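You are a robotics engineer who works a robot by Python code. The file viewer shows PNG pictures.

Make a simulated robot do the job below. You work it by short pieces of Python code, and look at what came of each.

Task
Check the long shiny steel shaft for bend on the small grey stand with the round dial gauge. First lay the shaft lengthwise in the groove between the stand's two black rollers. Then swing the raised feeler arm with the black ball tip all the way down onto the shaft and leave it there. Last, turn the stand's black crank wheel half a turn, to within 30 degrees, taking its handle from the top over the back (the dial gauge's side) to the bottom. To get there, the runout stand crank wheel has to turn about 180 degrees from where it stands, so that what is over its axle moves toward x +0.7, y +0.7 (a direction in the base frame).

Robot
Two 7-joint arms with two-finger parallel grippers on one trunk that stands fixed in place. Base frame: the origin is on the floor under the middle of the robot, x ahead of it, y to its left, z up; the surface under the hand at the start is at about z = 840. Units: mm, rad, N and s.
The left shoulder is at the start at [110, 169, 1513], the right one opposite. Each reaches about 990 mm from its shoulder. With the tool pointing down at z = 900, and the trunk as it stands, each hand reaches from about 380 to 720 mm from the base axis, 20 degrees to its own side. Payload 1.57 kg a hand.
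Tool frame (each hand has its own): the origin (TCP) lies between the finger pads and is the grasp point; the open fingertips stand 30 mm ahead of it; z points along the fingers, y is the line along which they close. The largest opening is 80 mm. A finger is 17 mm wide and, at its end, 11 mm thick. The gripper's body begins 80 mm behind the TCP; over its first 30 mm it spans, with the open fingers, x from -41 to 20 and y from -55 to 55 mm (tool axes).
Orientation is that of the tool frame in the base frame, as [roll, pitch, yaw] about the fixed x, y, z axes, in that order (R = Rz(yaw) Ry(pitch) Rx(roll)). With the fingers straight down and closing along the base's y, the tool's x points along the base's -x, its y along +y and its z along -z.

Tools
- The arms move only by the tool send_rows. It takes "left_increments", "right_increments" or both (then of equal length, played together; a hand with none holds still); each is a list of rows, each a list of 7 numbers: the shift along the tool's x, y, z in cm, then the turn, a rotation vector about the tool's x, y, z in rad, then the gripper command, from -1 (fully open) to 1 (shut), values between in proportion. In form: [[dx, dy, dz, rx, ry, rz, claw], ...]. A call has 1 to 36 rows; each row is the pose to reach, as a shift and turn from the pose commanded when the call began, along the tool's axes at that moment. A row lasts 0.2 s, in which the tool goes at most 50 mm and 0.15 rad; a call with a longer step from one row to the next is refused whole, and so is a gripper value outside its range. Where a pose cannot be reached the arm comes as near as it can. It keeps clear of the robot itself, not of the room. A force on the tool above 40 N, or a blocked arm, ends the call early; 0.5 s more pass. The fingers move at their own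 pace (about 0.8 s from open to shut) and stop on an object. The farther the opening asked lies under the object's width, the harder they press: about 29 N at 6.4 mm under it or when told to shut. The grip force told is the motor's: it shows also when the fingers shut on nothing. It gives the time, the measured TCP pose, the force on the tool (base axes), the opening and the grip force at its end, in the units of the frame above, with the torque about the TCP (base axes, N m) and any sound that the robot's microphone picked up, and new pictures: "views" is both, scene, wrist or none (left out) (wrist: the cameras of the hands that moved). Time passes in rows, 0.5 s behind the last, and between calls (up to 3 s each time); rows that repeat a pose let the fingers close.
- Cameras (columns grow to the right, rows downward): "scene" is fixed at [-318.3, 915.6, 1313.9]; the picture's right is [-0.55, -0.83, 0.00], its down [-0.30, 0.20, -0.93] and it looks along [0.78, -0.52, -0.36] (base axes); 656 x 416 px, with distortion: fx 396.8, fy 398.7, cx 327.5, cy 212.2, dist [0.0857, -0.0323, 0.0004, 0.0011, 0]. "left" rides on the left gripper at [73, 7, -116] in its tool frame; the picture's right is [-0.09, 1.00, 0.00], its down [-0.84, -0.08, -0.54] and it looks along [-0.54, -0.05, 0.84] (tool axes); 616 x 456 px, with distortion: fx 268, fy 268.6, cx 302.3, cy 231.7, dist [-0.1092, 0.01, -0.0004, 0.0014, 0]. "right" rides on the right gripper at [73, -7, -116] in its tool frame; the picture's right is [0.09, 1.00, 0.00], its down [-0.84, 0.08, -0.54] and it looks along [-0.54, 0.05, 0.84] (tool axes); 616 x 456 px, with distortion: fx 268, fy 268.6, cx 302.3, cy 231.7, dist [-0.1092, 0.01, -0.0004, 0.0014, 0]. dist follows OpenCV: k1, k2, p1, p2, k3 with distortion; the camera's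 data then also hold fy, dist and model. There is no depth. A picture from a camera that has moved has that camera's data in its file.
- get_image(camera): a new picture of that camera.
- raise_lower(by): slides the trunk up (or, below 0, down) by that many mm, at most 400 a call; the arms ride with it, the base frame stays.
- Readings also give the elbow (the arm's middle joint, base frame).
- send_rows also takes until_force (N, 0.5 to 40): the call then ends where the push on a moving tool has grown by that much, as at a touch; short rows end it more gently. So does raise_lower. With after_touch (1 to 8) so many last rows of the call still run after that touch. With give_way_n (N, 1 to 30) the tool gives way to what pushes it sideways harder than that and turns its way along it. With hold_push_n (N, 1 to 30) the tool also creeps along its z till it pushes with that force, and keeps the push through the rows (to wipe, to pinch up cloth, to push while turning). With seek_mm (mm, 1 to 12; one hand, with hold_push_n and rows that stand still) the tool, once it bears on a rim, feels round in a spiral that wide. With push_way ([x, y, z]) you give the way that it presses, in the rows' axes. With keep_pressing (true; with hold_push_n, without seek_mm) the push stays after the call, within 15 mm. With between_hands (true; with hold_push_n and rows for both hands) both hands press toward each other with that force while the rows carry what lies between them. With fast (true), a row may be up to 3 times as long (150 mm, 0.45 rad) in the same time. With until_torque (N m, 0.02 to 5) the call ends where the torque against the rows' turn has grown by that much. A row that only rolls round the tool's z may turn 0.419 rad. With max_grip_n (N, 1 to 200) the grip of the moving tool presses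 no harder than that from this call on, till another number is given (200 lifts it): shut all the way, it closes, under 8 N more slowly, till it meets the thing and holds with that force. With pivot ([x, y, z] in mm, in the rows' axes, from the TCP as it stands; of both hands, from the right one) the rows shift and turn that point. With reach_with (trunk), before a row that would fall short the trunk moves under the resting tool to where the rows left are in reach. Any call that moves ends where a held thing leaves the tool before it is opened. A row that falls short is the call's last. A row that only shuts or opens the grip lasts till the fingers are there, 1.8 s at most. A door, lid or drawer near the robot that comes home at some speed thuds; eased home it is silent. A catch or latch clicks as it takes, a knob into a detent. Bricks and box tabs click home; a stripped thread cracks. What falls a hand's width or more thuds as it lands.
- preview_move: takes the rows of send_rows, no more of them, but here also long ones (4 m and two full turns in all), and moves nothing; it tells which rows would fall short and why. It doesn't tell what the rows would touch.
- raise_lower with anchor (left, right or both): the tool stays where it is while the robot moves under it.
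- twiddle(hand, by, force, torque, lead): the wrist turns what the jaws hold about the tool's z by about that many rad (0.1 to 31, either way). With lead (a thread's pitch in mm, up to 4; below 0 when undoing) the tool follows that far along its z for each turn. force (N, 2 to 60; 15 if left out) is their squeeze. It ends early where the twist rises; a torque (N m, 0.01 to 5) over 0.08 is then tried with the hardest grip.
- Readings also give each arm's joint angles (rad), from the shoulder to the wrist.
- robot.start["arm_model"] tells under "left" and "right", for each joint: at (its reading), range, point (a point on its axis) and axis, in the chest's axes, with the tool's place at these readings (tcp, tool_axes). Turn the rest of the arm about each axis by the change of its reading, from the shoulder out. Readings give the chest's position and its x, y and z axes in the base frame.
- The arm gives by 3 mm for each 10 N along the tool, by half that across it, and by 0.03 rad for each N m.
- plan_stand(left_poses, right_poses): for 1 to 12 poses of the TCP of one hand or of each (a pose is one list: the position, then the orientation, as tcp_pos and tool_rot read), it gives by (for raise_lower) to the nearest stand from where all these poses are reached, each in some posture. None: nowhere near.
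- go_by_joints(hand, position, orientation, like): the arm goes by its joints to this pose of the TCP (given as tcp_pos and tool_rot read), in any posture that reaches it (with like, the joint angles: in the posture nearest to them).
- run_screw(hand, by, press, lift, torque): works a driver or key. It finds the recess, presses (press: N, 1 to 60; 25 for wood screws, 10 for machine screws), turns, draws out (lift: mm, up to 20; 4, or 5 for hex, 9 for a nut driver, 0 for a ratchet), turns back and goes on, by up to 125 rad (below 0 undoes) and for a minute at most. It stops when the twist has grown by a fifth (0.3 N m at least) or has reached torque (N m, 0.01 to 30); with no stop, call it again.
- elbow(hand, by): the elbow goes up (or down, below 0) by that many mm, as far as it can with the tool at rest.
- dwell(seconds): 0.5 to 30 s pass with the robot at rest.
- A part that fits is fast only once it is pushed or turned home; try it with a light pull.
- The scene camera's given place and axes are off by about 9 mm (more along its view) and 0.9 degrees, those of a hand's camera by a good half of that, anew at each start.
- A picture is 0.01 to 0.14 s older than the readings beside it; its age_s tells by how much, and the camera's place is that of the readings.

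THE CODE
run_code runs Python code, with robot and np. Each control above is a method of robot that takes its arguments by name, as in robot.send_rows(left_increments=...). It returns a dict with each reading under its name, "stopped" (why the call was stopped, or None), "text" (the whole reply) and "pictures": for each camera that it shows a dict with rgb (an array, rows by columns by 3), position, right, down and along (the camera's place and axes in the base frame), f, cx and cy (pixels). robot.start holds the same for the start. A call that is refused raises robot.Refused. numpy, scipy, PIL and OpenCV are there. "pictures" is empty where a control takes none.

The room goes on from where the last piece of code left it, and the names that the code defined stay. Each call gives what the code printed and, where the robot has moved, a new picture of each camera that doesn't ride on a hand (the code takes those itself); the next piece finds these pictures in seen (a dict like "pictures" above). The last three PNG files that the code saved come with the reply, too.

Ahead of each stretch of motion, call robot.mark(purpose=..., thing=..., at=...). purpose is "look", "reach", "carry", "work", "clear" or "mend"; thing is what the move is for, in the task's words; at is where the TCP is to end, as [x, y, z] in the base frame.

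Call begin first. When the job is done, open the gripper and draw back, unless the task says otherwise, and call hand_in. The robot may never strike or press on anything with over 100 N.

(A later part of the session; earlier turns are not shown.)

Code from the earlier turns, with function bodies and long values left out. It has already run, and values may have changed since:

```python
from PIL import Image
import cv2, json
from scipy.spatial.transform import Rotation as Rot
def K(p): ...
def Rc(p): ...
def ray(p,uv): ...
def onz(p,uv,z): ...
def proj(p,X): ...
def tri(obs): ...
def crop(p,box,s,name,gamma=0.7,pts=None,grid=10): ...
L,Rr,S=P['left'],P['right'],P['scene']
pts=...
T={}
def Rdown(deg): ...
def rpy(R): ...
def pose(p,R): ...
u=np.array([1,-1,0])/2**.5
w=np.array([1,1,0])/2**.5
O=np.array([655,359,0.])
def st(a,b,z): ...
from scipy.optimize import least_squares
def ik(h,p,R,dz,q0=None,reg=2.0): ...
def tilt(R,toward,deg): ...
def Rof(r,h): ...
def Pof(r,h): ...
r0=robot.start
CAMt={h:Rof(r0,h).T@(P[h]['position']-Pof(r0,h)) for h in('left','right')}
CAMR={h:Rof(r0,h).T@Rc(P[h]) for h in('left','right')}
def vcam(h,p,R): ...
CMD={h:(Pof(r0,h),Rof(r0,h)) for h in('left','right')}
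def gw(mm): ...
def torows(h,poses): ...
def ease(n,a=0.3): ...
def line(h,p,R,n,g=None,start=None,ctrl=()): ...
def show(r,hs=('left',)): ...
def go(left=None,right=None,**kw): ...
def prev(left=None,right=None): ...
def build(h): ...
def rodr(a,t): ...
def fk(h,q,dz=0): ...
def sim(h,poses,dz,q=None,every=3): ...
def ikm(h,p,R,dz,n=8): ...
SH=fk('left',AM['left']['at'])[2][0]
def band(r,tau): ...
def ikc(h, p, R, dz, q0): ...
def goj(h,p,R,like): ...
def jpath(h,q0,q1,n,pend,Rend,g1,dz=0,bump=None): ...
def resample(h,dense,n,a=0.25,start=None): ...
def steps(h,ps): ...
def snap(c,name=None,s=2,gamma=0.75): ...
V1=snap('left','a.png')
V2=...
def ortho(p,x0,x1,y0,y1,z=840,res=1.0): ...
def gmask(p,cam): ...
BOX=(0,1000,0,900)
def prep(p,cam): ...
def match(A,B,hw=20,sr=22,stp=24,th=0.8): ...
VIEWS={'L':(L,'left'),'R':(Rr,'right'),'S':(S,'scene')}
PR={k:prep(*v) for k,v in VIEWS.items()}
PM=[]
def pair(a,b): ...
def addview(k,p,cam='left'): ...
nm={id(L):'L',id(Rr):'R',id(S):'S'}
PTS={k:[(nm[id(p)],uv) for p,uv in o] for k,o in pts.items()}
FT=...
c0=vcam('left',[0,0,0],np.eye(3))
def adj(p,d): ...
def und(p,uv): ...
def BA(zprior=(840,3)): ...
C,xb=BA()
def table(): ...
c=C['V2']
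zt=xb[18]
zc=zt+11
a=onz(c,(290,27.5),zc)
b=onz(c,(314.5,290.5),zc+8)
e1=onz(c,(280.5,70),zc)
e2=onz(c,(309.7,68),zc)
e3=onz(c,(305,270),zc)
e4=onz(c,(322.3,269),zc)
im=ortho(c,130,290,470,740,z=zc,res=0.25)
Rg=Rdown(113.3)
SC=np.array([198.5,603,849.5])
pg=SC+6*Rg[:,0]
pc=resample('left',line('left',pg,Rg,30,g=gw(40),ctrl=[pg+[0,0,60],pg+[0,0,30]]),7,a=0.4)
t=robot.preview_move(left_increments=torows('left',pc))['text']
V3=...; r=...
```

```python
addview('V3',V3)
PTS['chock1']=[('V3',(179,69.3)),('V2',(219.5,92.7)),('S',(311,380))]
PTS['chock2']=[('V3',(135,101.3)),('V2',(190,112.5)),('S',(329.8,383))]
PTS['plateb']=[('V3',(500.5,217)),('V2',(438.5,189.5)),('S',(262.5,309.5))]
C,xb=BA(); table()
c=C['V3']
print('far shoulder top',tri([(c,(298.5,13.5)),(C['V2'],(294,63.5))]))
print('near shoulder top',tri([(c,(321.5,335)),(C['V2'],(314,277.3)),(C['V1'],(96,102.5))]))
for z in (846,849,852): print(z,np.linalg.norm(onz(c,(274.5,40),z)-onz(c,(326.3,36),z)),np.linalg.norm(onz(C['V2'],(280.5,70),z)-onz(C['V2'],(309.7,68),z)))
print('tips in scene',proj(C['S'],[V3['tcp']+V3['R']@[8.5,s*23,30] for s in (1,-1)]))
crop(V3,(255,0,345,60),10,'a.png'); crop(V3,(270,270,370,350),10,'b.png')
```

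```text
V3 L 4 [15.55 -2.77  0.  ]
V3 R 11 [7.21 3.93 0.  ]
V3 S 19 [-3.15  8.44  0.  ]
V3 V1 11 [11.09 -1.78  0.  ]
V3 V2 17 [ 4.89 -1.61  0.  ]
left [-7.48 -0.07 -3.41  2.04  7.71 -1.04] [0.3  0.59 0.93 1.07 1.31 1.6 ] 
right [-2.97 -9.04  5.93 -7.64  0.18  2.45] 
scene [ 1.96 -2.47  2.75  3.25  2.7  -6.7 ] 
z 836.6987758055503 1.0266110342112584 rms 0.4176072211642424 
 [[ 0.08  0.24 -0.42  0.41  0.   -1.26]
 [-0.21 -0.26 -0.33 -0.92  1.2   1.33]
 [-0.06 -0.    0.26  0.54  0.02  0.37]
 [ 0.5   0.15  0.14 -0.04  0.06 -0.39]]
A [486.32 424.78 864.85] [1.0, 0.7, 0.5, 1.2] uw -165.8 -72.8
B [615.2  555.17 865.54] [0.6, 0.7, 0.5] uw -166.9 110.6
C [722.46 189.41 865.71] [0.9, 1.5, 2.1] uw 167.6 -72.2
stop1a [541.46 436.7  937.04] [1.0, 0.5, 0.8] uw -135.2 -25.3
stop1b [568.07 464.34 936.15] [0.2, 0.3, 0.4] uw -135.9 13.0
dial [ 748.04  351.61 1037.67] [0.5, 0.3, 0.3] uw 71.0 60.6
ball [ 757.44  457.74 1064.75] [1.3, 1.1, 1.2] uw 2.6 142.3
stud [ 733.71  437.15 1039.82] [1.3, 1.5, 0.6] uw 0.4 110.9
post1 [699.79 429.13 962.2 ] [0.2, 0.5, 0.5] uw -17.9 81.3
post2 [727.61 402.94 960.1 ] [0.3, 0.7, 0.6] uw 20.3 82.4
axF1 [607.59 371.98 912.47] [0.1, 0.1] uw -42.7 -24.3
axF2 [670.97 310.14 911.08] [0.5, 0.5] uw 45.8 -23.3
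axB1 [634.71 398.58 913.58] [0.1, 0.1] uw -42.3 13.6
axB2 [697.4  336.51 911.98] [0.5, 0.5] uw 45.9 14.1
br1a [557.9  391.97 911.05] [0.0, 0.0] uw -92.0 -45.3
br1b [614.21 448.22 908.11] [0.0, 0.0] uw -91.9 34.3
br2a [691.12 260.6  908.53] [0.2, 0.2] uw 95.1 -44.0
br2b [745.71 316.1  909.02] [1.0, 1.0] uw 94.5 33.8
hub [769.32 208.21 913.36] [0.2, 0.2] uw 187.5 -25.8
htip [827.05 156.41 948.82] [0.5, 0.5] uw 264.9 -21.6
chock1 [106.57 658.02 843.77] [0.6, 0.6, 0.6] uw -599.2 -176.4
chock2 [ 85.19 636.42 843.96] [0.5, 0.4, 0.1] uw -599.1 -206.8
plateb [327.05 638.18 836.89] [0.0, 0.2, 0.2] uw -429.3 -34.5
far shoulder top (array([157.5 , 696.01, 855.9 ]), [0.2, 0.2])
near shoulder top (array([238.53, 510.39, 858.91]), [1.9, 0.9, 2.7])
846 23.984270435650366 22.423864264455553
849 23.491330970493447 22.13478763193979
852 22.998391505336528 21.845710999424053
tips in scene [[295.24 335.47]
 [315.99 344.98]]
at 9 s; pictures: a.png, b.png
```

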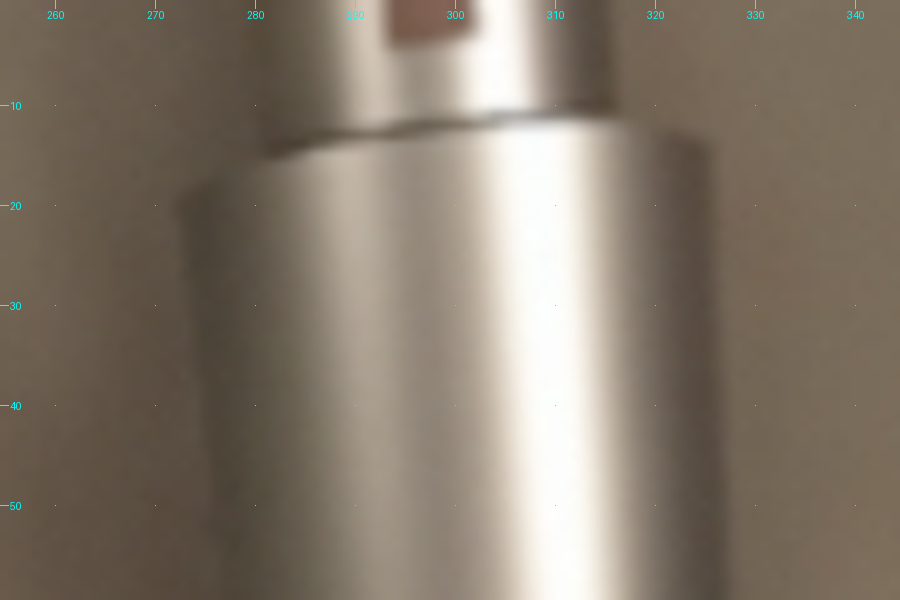

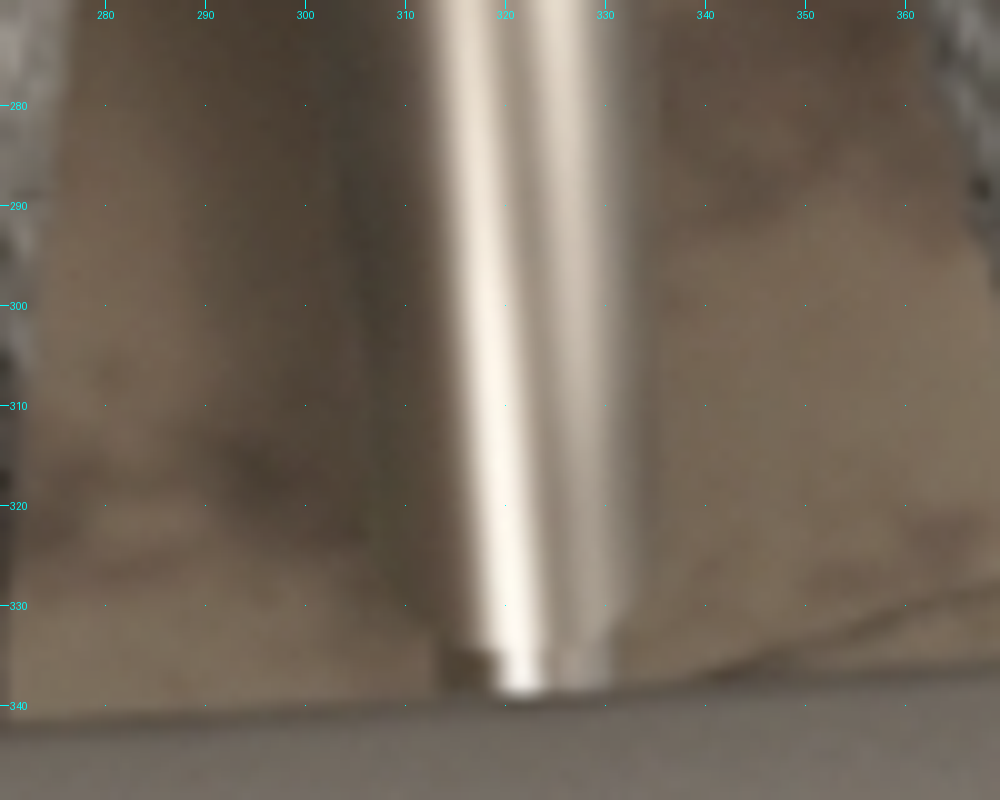

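```python
r=go(left=[(CMD['left'][0],CMD['left'][1],1.0)])
V4=snap('left','a.png')
```

```text
t 9.4 stopped None
left pos [196.4 608.9 872.1] err [ 0.27  0.39 -1.4 ] roterr [ 0.11 -0.11  0.03] F [1.0, -1.7, 0.6] T [0.03, -0.04, 0.0] w 23.7 29.0 
  q [1.92, 0.12, -0.466, 0.318, -0.86, -0.581, -2.836] elbow [211.4, 411.2, 1139.8] chest [4.6, 1.6, 1427.2]
  | left joints allow a turn about the tool's z of: [0.175, -5.76]
at 9 s; pictures: scene, a.png
```

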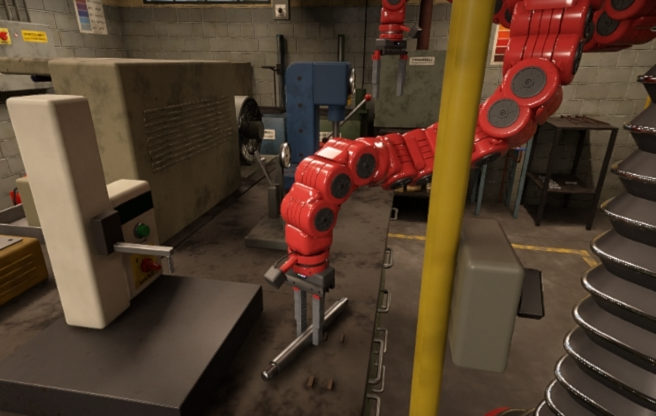

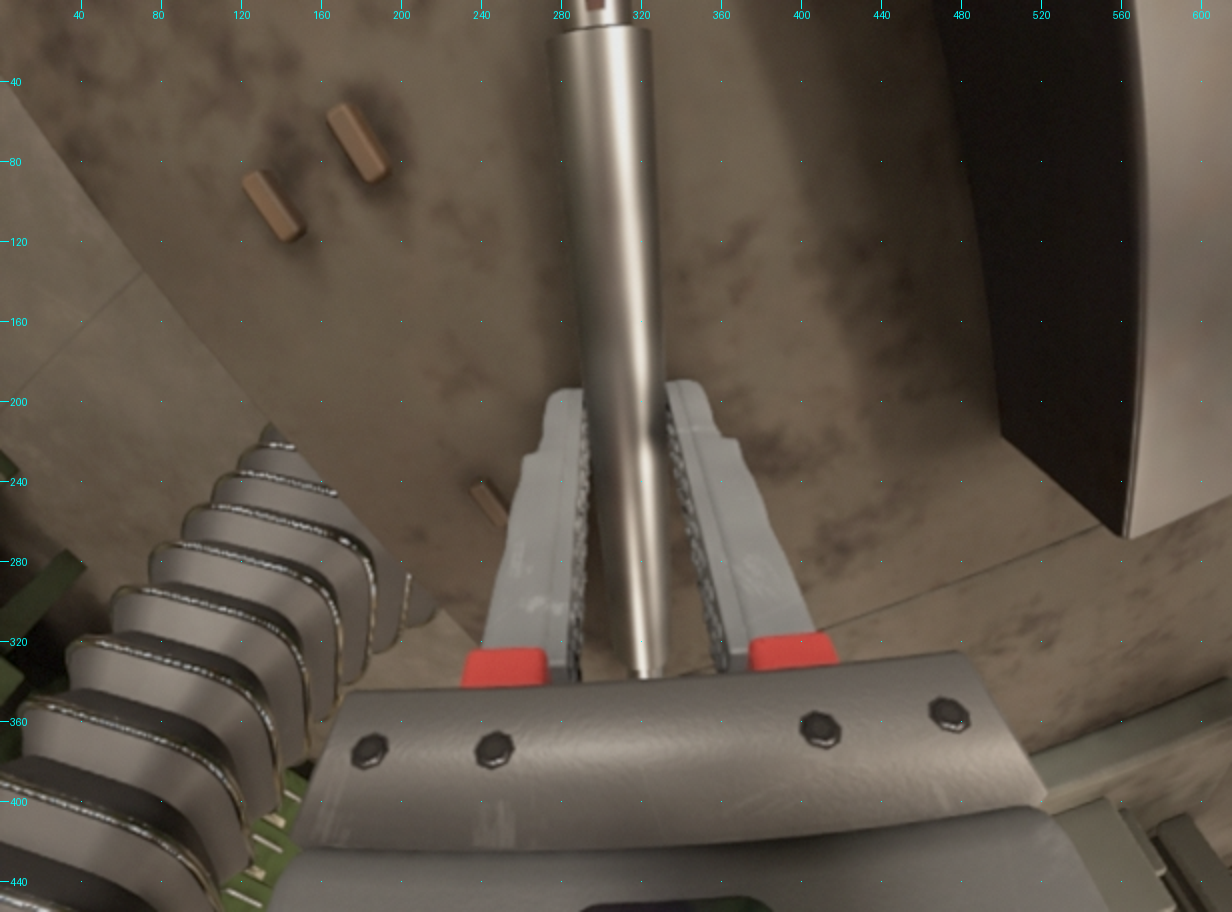

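```python
O=st(1.5,-5.3,0); print(O)
p1=resample('left',line('left',[290,585,965],Rdown(118),40,ctrl=[pg+[0,0,70]]),9,a=0.35)
p2=resample('left',line('left',st(-6,0,996),Rdown(135.2),40,start=p1[-1],ctrl=[[430,550,1000],[570,440,998]]),15,a=0.3,start=p1[-1])
p3=line('left',st(-6,0,948),Rdown(135.2),5,start=p2[-1])
print([(int(np.hypot(*(p[:2]-SH[:2]))),int(p[2])) for p,_,_ in p1+p2],steps('left',p1+p2))
t=robot.preview_move(left_increments=torows('left',p1+p2+p3))['text']; print(t)
if t.startswith('every'):
    robot.mark(purpose='carry',thing='long shiny steel shaft',at=st(-6,0,956).round(0).tolist())
    r=go(left=p1); V5=snap('left','a.png'); S5=snap('scene')
```

```text
[652.31 354.19   0.  ]
[(445, 877), (445, 889), (445, 907), (445, 928), (445, 943), (446, 954), (448, 961), (450, 964), (451, 965), (451, 966), (454, 969), (457, 973), (463, 979), (470, 984), (478, 989), (488, 992), (499, 994), (512, 996), (525, 996), (540, 996), (552, 996), (562, 996), (567, 996), (569, 996)] (np.float64(41.14136791498577), 0.029026200901055173)
every row is in reach
t 11.6 stopped None
left pos [291.7 583.4 965. ] err [ 1.7 -1.6  0. ] roterr [ 0.12  0.02 -0.26] F [-0.7, 0.6, -6.6] T [0.06, -0.02, 0.02] w 23.5 29.6 
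  q [1.614, 0.148, -0.543, 0.38, -1.065, -0.661, -2.653] elbow [287.8, 386.1, 1197.8] chest [3.8, 3.0, 1429.2]
  | left joints allow a turn about the tool's z of: [0.349, -5.585]
at 12 s; pictures: scene, a.png
```

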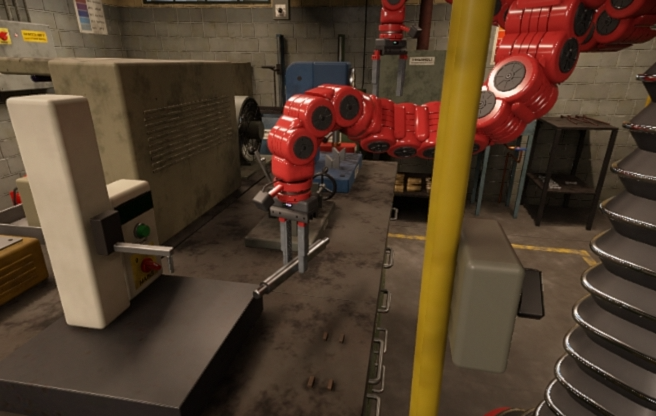

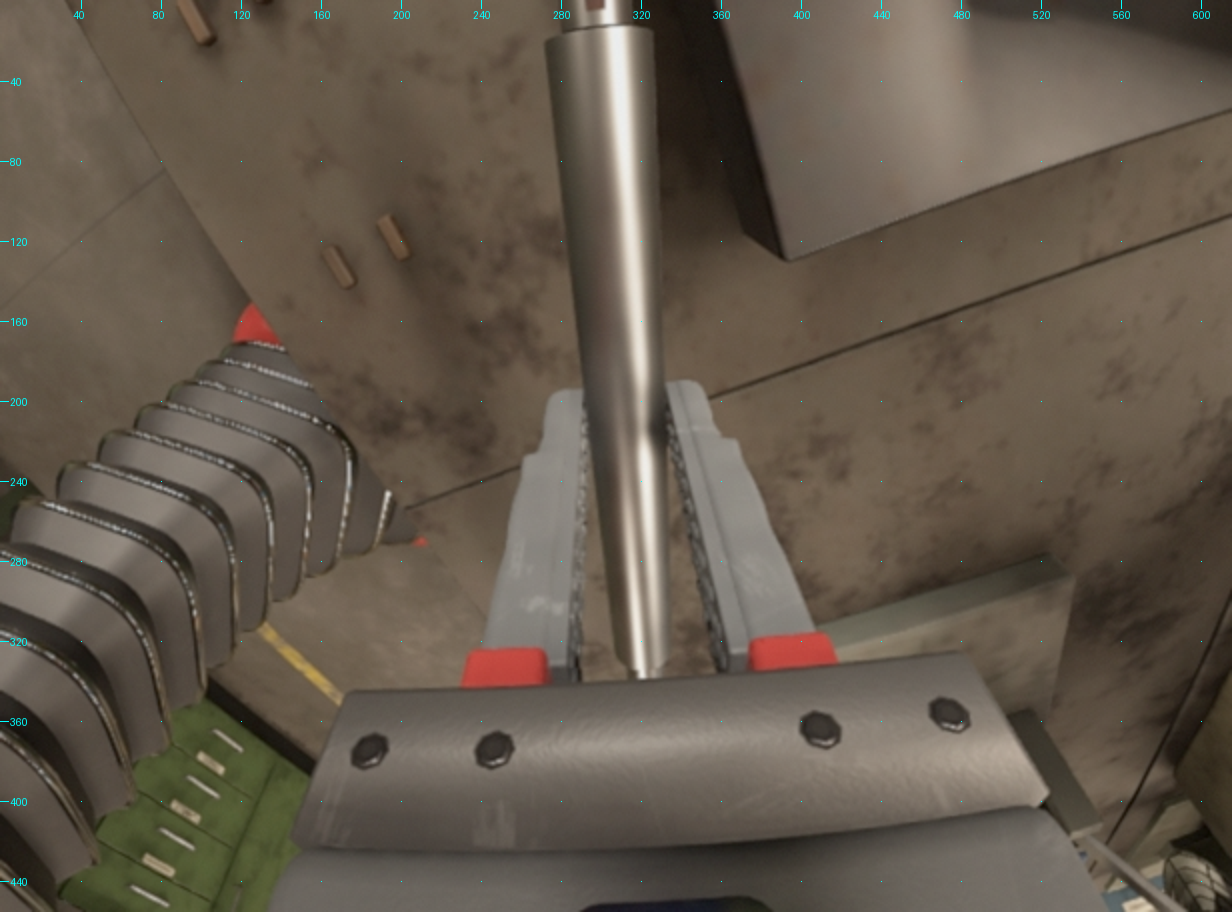

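```python
t=robot.preview_move(left_increments=torows('left',p2+p3))['text']; print(t)
if t.startswith('every'):
    r=go(left=p2); V6=snap('left','a.png'); S6=snap('scene'); R6=snap('right','b.png')
```

```text
every row is in reach
t 15.8 stopped None
left pos [649.1 358.4 995.9] err [ 1.03 -0.03 -0.1 ] roterr [ 0.02 -0.02  0.02] F [-0.5, 0.2, -7.0] T [0.0, -0.01, 0.0] w 23.5 29.3 
  q [0.918, 0.396, -0.398, 0.108, -0.272, -0.572, -0.984] elbow [453.9, 317.6, 1269.9] chest [5.6, 2.8, 1427.9]
  | left joints allow a turn about the tool's z of: [2.094, -4.014]
at 16 s; pictures: scene, a.png, b.png
```

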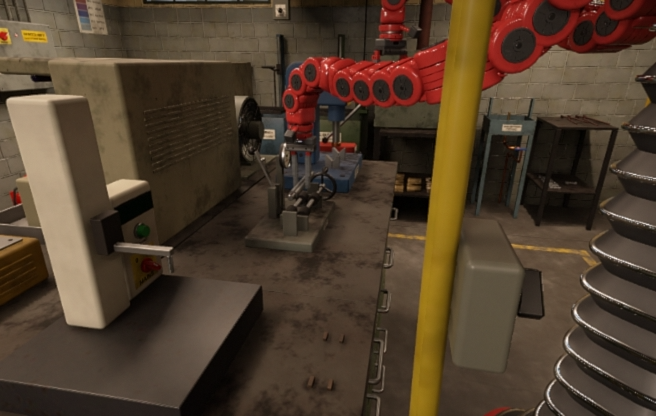

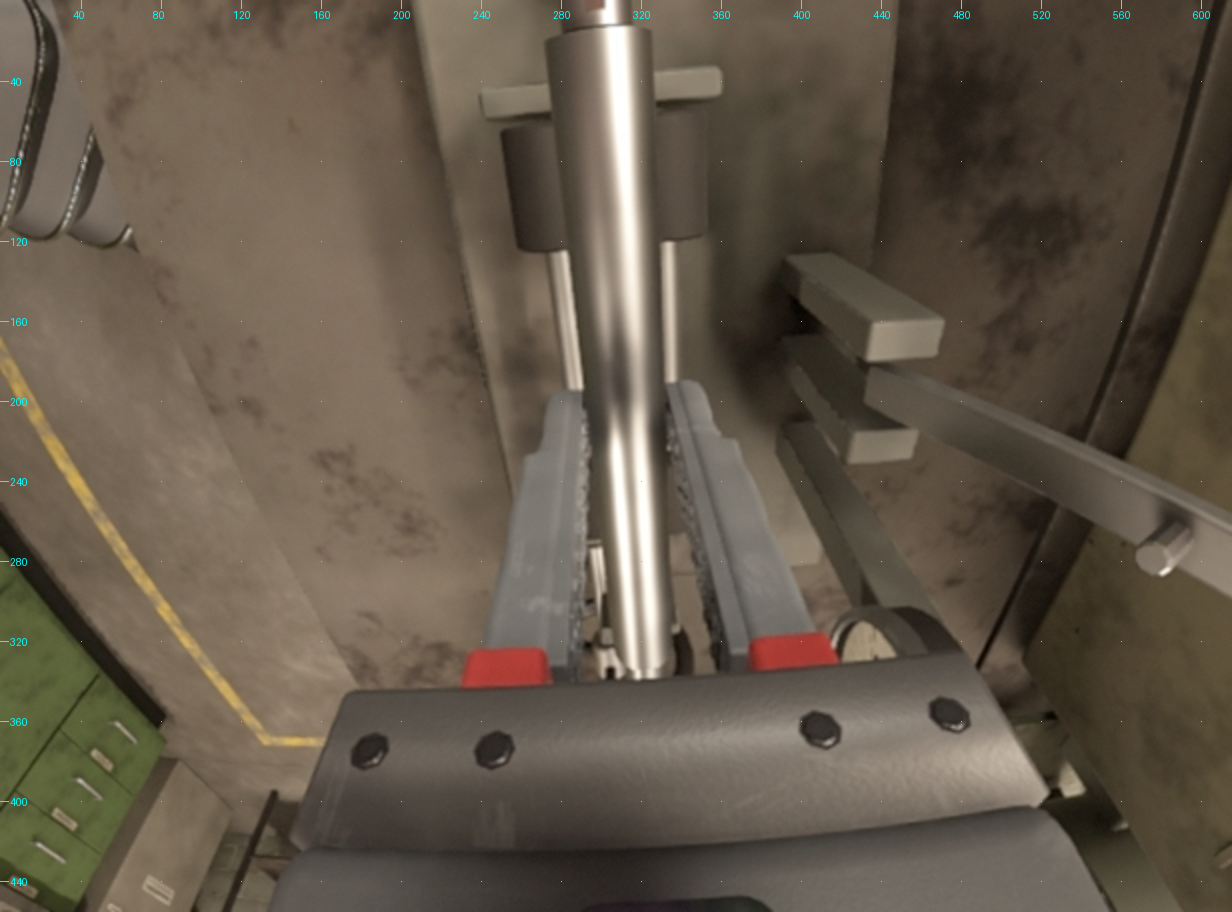

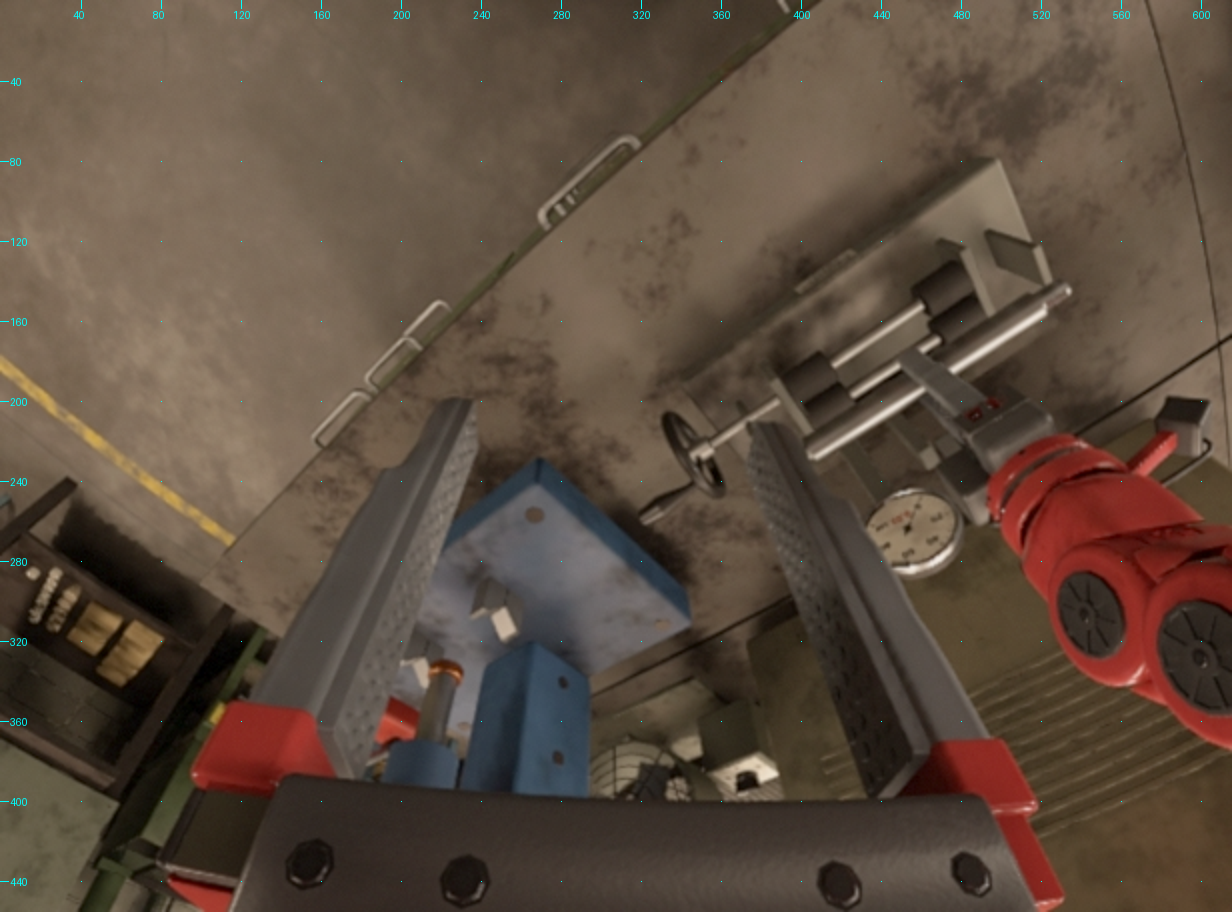

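```python
V5['mask']=V6['mask']=[[[268,0],[332,0],[338,345],[300,345]]]
addview('V5',V5); addview('V6',V6)
PTS['br1a'].append(('V6',(240.3,51))); PTS['br1b'].append(('V6',(360,39)))
PTS['post1'].append(('V6',(452,169.7))); PTS['post2'].append(('V6',(440,223)))
PTS['stud'].append(('V6',(577,277.5)))
C,xb=BA(); table()
def uwz(X): return np.array([(X-O)@u,(X-O)@w,X[2]])
cR=adj(R6,xb[6:12]); cS=C['S']
def onw(c,uv,wv):
    o,d=ray(c,uv); return o+d*(wv-(o-O)@w)/(d@w)
def onu(c,uv,uvv):
    o,d=ray(c,uv); return o+d*(uvv-(o-O)@u)/(d@u)
print('tcp',uwz(V6['tcp']))
th=np.linspace(0,2*np.pi,12,endpoint=False)
def ring(uu,ww,z,rad): return [st(uu,ww+rad*np.cos(t),z+rad*np.sin(t)) for t in th]
crop(R6,(480,125,550,175),14,'a.png',pts=proj(cR,ring(-125,0.5,972,8.5)+ring(-100,0.5,972,12)))
crop(R6,(385,195,455,245),14,'b.png',pts=proj(cR,ring(125,0.5,972,8.5)+ring(100,0.5,972,12)))
crop(S6,(265,130,345,240),9,'c.png',pts=proj(cS,ring(-125,0.5,972,8.5)))
print(uwz(onz(C['L'],(360.5,62.5),937)),uwz(onz(C['L'],(380.5,83),937)),uwz(onz(C['L'],(264.5,213.5),937)))
print(R6['position']-Rr['position'])
```

```text
V5 L 45 [5.97 0.3  0.  ]
V5 R 46 [-1.08  7.46  0.  ]
V5 S 68 [-10.31  10.85   0.  ]
V5 V1 52 [2.24 0.3  0.  ]
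V5 V2 39 [-5.07  0.34  0.  ]
V5 V3 14 [-10.2    1.91   0.  ]
V6 L 46 [-2.5   0.22  0.  ]
V6 R 45 [-3.59 -2.92  0.  ]
V6 S 13 [-17.92  14.66   0.  ]
V6 V1 8 [-8.98  4.21  0.  ]
V6 V5 9 [-11.25   3.88   0.  ]
left [-7.51 -0.09 -3.41  2.36  7.73 -0.96] [0.28 0.56 0.89 0.79 1.04 1.21] 
right [-3.1  -9.48  6.01 -7.98  0.15  3.58] 
scene [ 1.52 -2.92  2.46  2.91  3.03 -6.29] 
z 836.7602281357341 0.9687174686148469 rms 0.4315895256582091 
 [[-0.06  0.39 -0.4   0.21 -0.19 -0.24]
 [ 0.11 -0.12 -0.39 -0.92  0.99  1.96]
 [ 0.24  0.08  0.19  0.7   0.11  0.68]
 [ 0.8   0.17  0.1  -0.07  0.3  -0.19]
 [-0.92 -0.17  0.21  0.54 -0.53 -0.05]
 [ 0.04 -0.27 -0.06 -0.38  0.46 -2.12]]
A [486.46 424.86 864.9 ] [1.0, 0.8, 0.5, 1.2] uw -167.2 -67.3
B [615.47 555.19 865.6 ] [0.6, 0.7, 0.5] uw -168.2 116.1
C [722.35 189.33 865.72] [1.0, 1.6, 2.2] uw 166.1 -67.1
stop1a [541.61 436.7  937.11] [1.0, 0.5, 0.7] uw -136.6 -19.9
stop1b [568.25 464.32 936.21] [0.2, 0.3, 0.3] uw -137.3 18.4
dial [ 748.12  351.42 1037.69] [0.4, 0.3, 0.3] uw 69.7 65.8
ball [ 757.65  457.55 1064.79] [1.4, 1.2, 1.4] uw 1.4 147.6
stud [ 733.94  436.01 1039.97] [1.0, 1.9, 1.5, 2.2] uw -0.1 115.6
post1 [699.98 429.2  962.23] [0.3, 0.7, 0.5, 0.5] uw -19.3 86.7
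post2 [727.81 402.66 960.25] [0.2, 0.7, 0.6, 0.4] uw 19.1 87.7
axF1 [607.67 371.93 912.46] [0.1, 0.1] uw -44.1 -19.0
axF2 [670.96 310.03 911.09] [0.6, 0.6] uw 44.4 -18.0
axB1 [634.81 398.51 913.58] [0.1, 0.1] uw -43.7 19.0
axB2 [697.42 336.37 912.  ] [0.6, 0.6] uw 44.5 19.3
br1a [558.3  392.47 909.84] [0.5, 0.3, 0.5] uw -93.5 -39.4
br1b [614.39 448.57 907.64] [0.3, 0.1, 0.3] uw -93.6 39.9
br2a [691.05 260.47 908.55] [0.1, 0.1] uw 93.7 -38.9
br2b [745.7  315.92 909.06] [0.9, 0.9] uw 93.1 39.0
hub [769.24 208.1  913.33] [0.1, 0.1] uw 186.0 -20.6
htip [826.94 156.26 948.76] [0.4, 0.4] uw 263.4 -16.5
chock1 [106.85 658.22 843.79] [0.6, 0.6, 0.6] uw -600.7 -170.7
chock2 [ 85.46 636.61 843.96] [0.5, 0.5, 0.1] uw -600.5 -201.1
plateb [327.35 638.33 836.95] [0.0, 0.2, 0.2] uw -430.7 -28.9
tcp [ -5.25   0.7  995.9 ]
[-130.91  -18.88  937.  ] [-131.28   18.96  937.  ] [128.81  18.35 937.  ]
[0.6 1.2 0.5]
at 16 s; pictures: a.png, b.png, c.png
```

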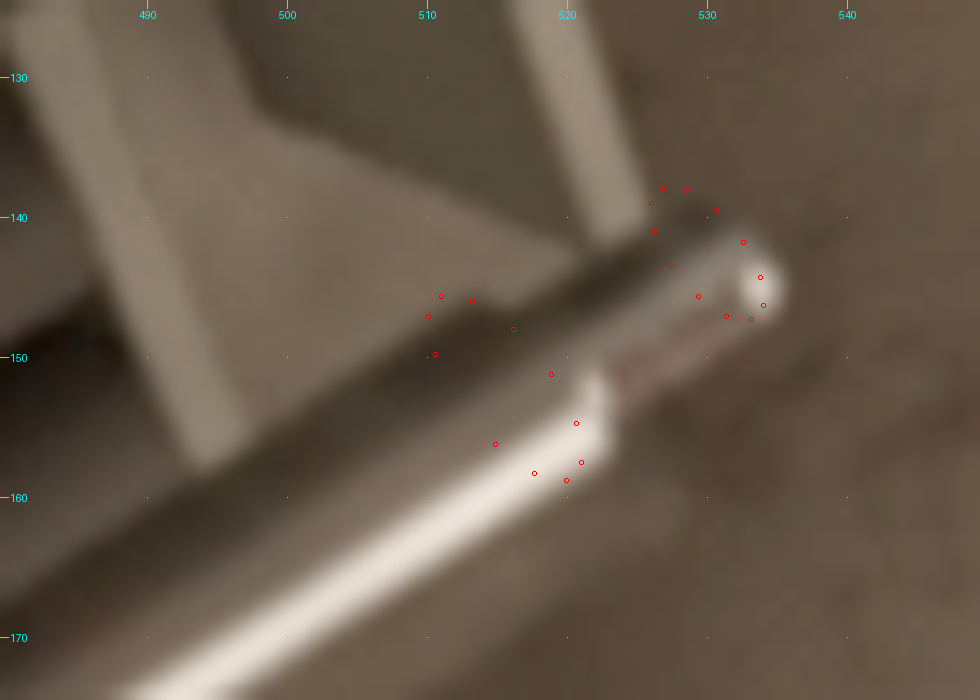

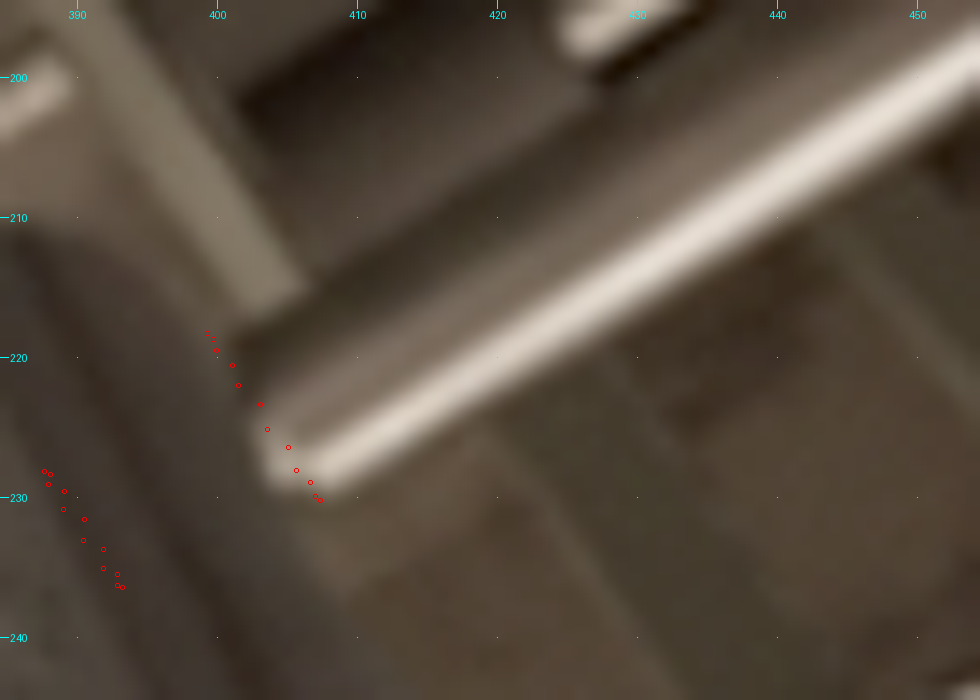

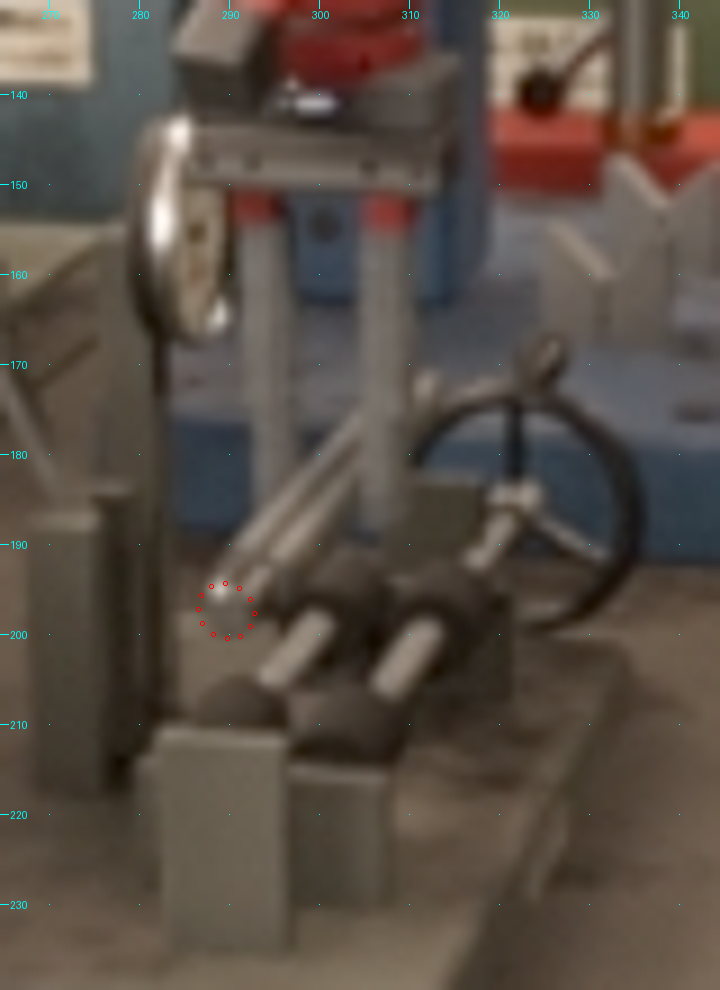

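```python
p3=line('left',st(-6.3,-0.6,954),Rdown(135.2),10)
r=go(left=p3,until_force=5)
V7=snap('left','a.png'); R7=snap('right'); crop(R7,(310,70,560,300),5,'b.png',grid=20); print(uwz(V7['tcp']))
```

```text
t 18.4 stopped None
left pos [649.1 357.3 952.7] err [ 1.67 -0.92 -1.3 ] roterr [-0.02  0.02 -0.04] F [0.6, -0.1, -6.7] T [0.03, 0.03, -0.01] w 23.5 29.1 
  q [0.848, 0.401, -0.339, 0.066, -0.227, -0.515, -0.983] elbow [459.1, 319.0, 1254.1] chest [5.6, 2.8, 1427.9]
  | left joints allow a turn about the tool's z of: [1.92, -4.014]
[ -4.47  -0.07 952.7 ]
at 18 s; pictures: scene, a.png, b.png
```

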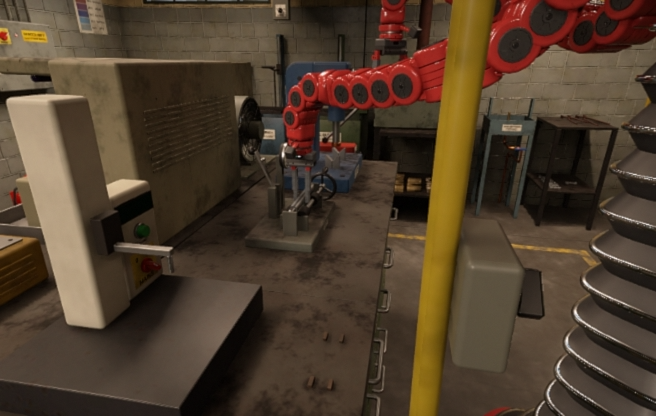

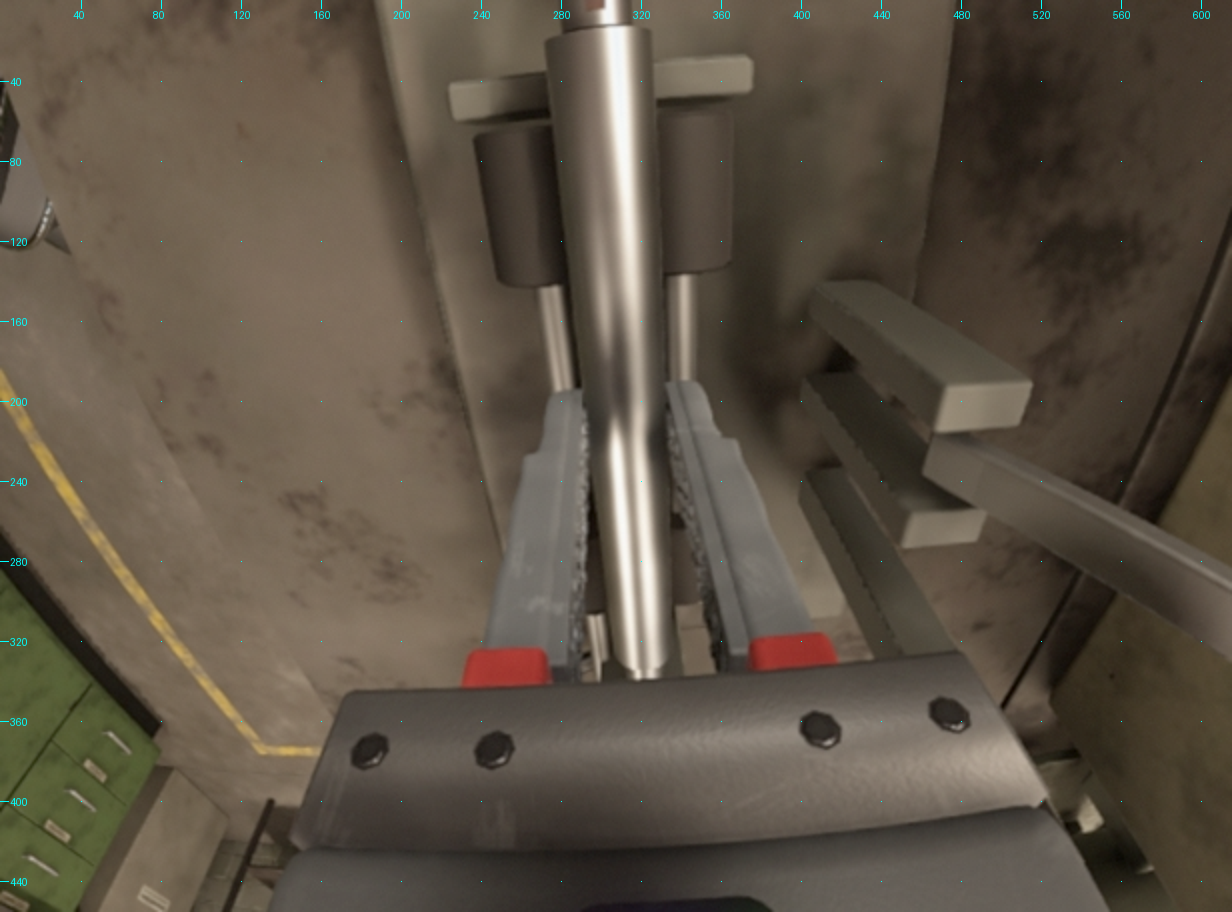

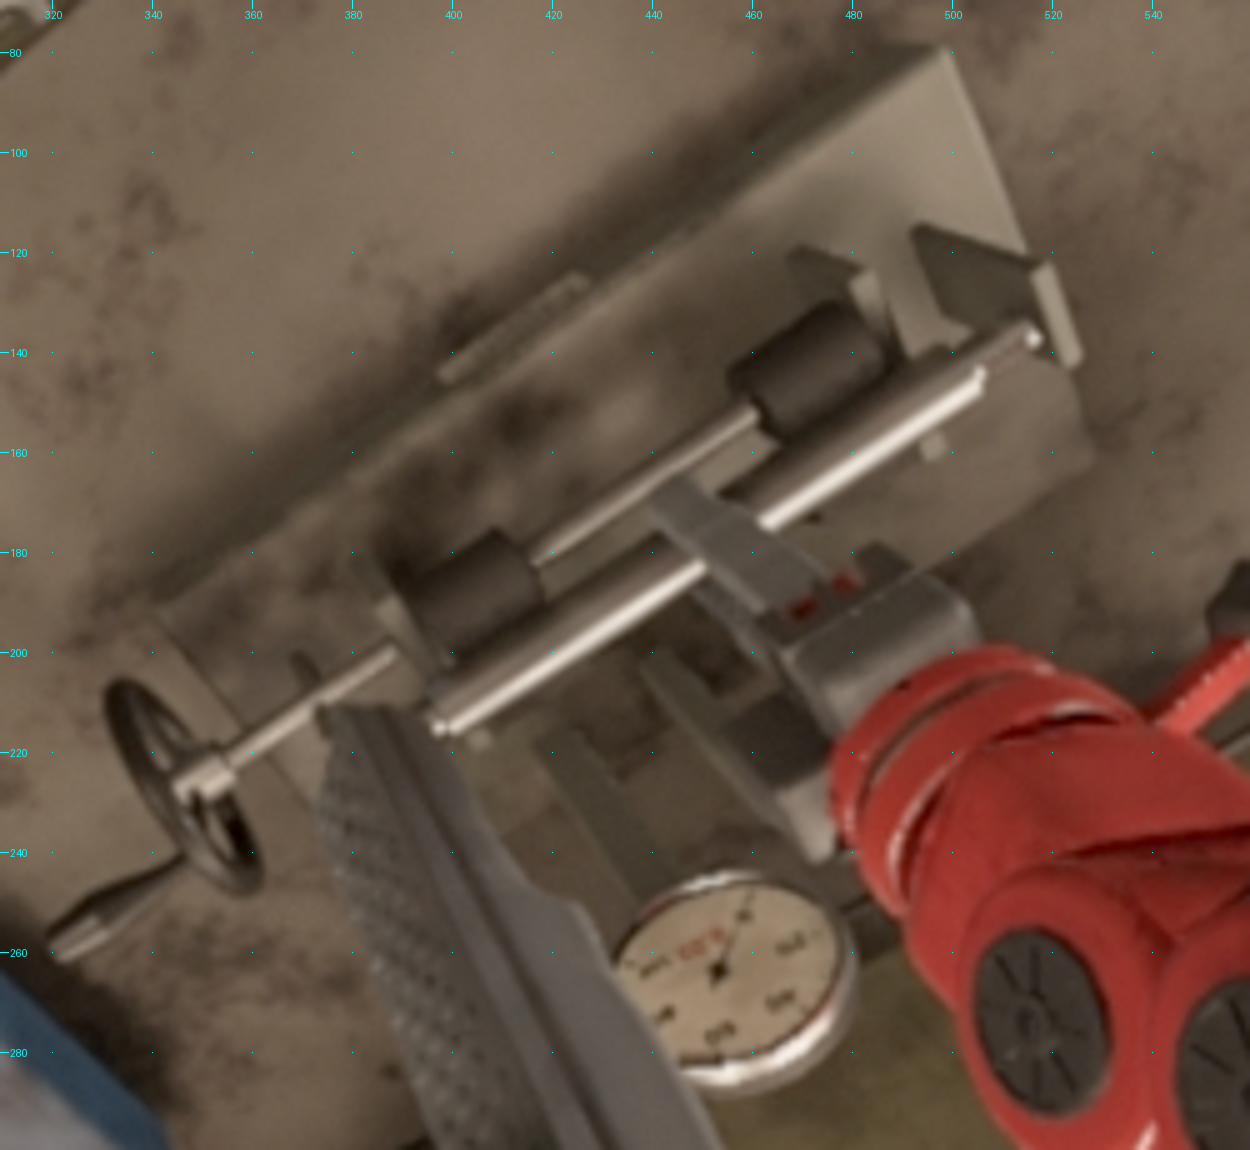

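```python
c7=adj(V7,xb[:6])
print(tri([(c7,(274.5,143)),(C['V6'],(278.5,125)),(C['L'],(315.3,112)),(C['R'],(461,152))]))
print(tri([(c7,(224.5,51)),(C['V6'],(240.3,51)),(C['L'],(327.3,74)),(C['R'],(482,124))]))
for z in (903,906,909): print([uwz(onz(c7,uv,z)) for uv in [(242,100),(366,95),(277,165),(340.5,160)]])
p0=CMD['left'][0]
r=go(left=[(p0+[0,0,-1.5*k]-0.12*k*u,CMD['left'][1],1.0) for k in range(1,7)],until_force=4)
print(uwz(Pof(r,'left')))
```

```text
(array([608.3 , 371.57, 913.09]), [1.8, 0.4, 0.9, 0.7])
(array([558.72, 392.54, 909.11]), [1.3, 0.1, 0.8, 0.8])
[array([-66.32, -34.55, 903.  ]), array([-62.92,  37.26, 903.  ]), array([-25.26, -19.21, 903.  ]), array([-25.1 ,  21.82, 903.  ])]
[array([-66.57, -33.91, 906.  ]), array([-63.24,  36.62, 906.  ]), array([-26.24, -18.85, 906.  ]), array([-26.09,  21.45, 906.  ])]
[array([-66.83, -33.27, 909.  ]), array([-63.55,  35.97, 909.  ]), array([-27.23, -18.49, 909.  ]), array([-27.08,  21.08, 909.  ])]
t 19.9 stopped stopped in row 5 (left hand): the force on the tool changed by as much as was asked; the commanded pose now lies on the row's line, as far along as the tool got
left pos [648.3 359.2 952. ] err [0. 0. 0.] roterr [0. 0. 0.] F [0.7, 0.0, -6.2] T [0.09, 0.02, -0.06] w 23.5 29.2 
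  q [0.853, 0.4, -0.34, 0.068, -0.23, -0.515, -0.984] elbow [457.5, 320.0, 1253.3] chest [5.5, 2.6, 1427.9]
  | left joints allow a turn about the tool's z of: [1.92, -4.014]
  | stopped in row 5 (left hand): the force on the tool changed by as much as was asked; the commanded pose now lies on the row's line, as far along as the tool got
[ -6.38   0.7  952.  ]
at 20 s; pictures: scene
```

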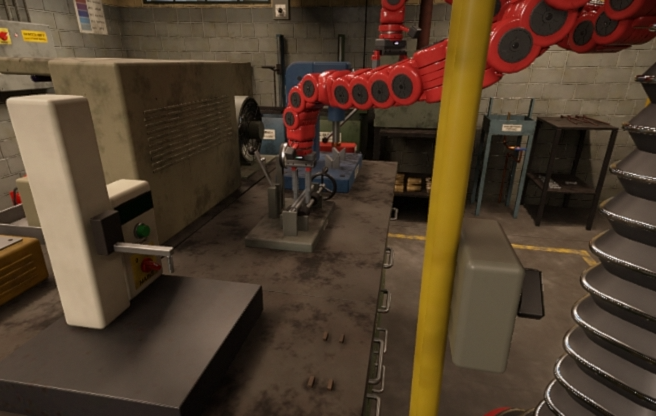

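```python
crop(V6,(410,145,616,305),6,'a.png'); crop(V7,(435,180,616,340),6,'b.png'); crop(Rr,(455,200,540,300),11,'c.png')
```

```text
at 20 s; pictures: a.png, b.png, c.png
```

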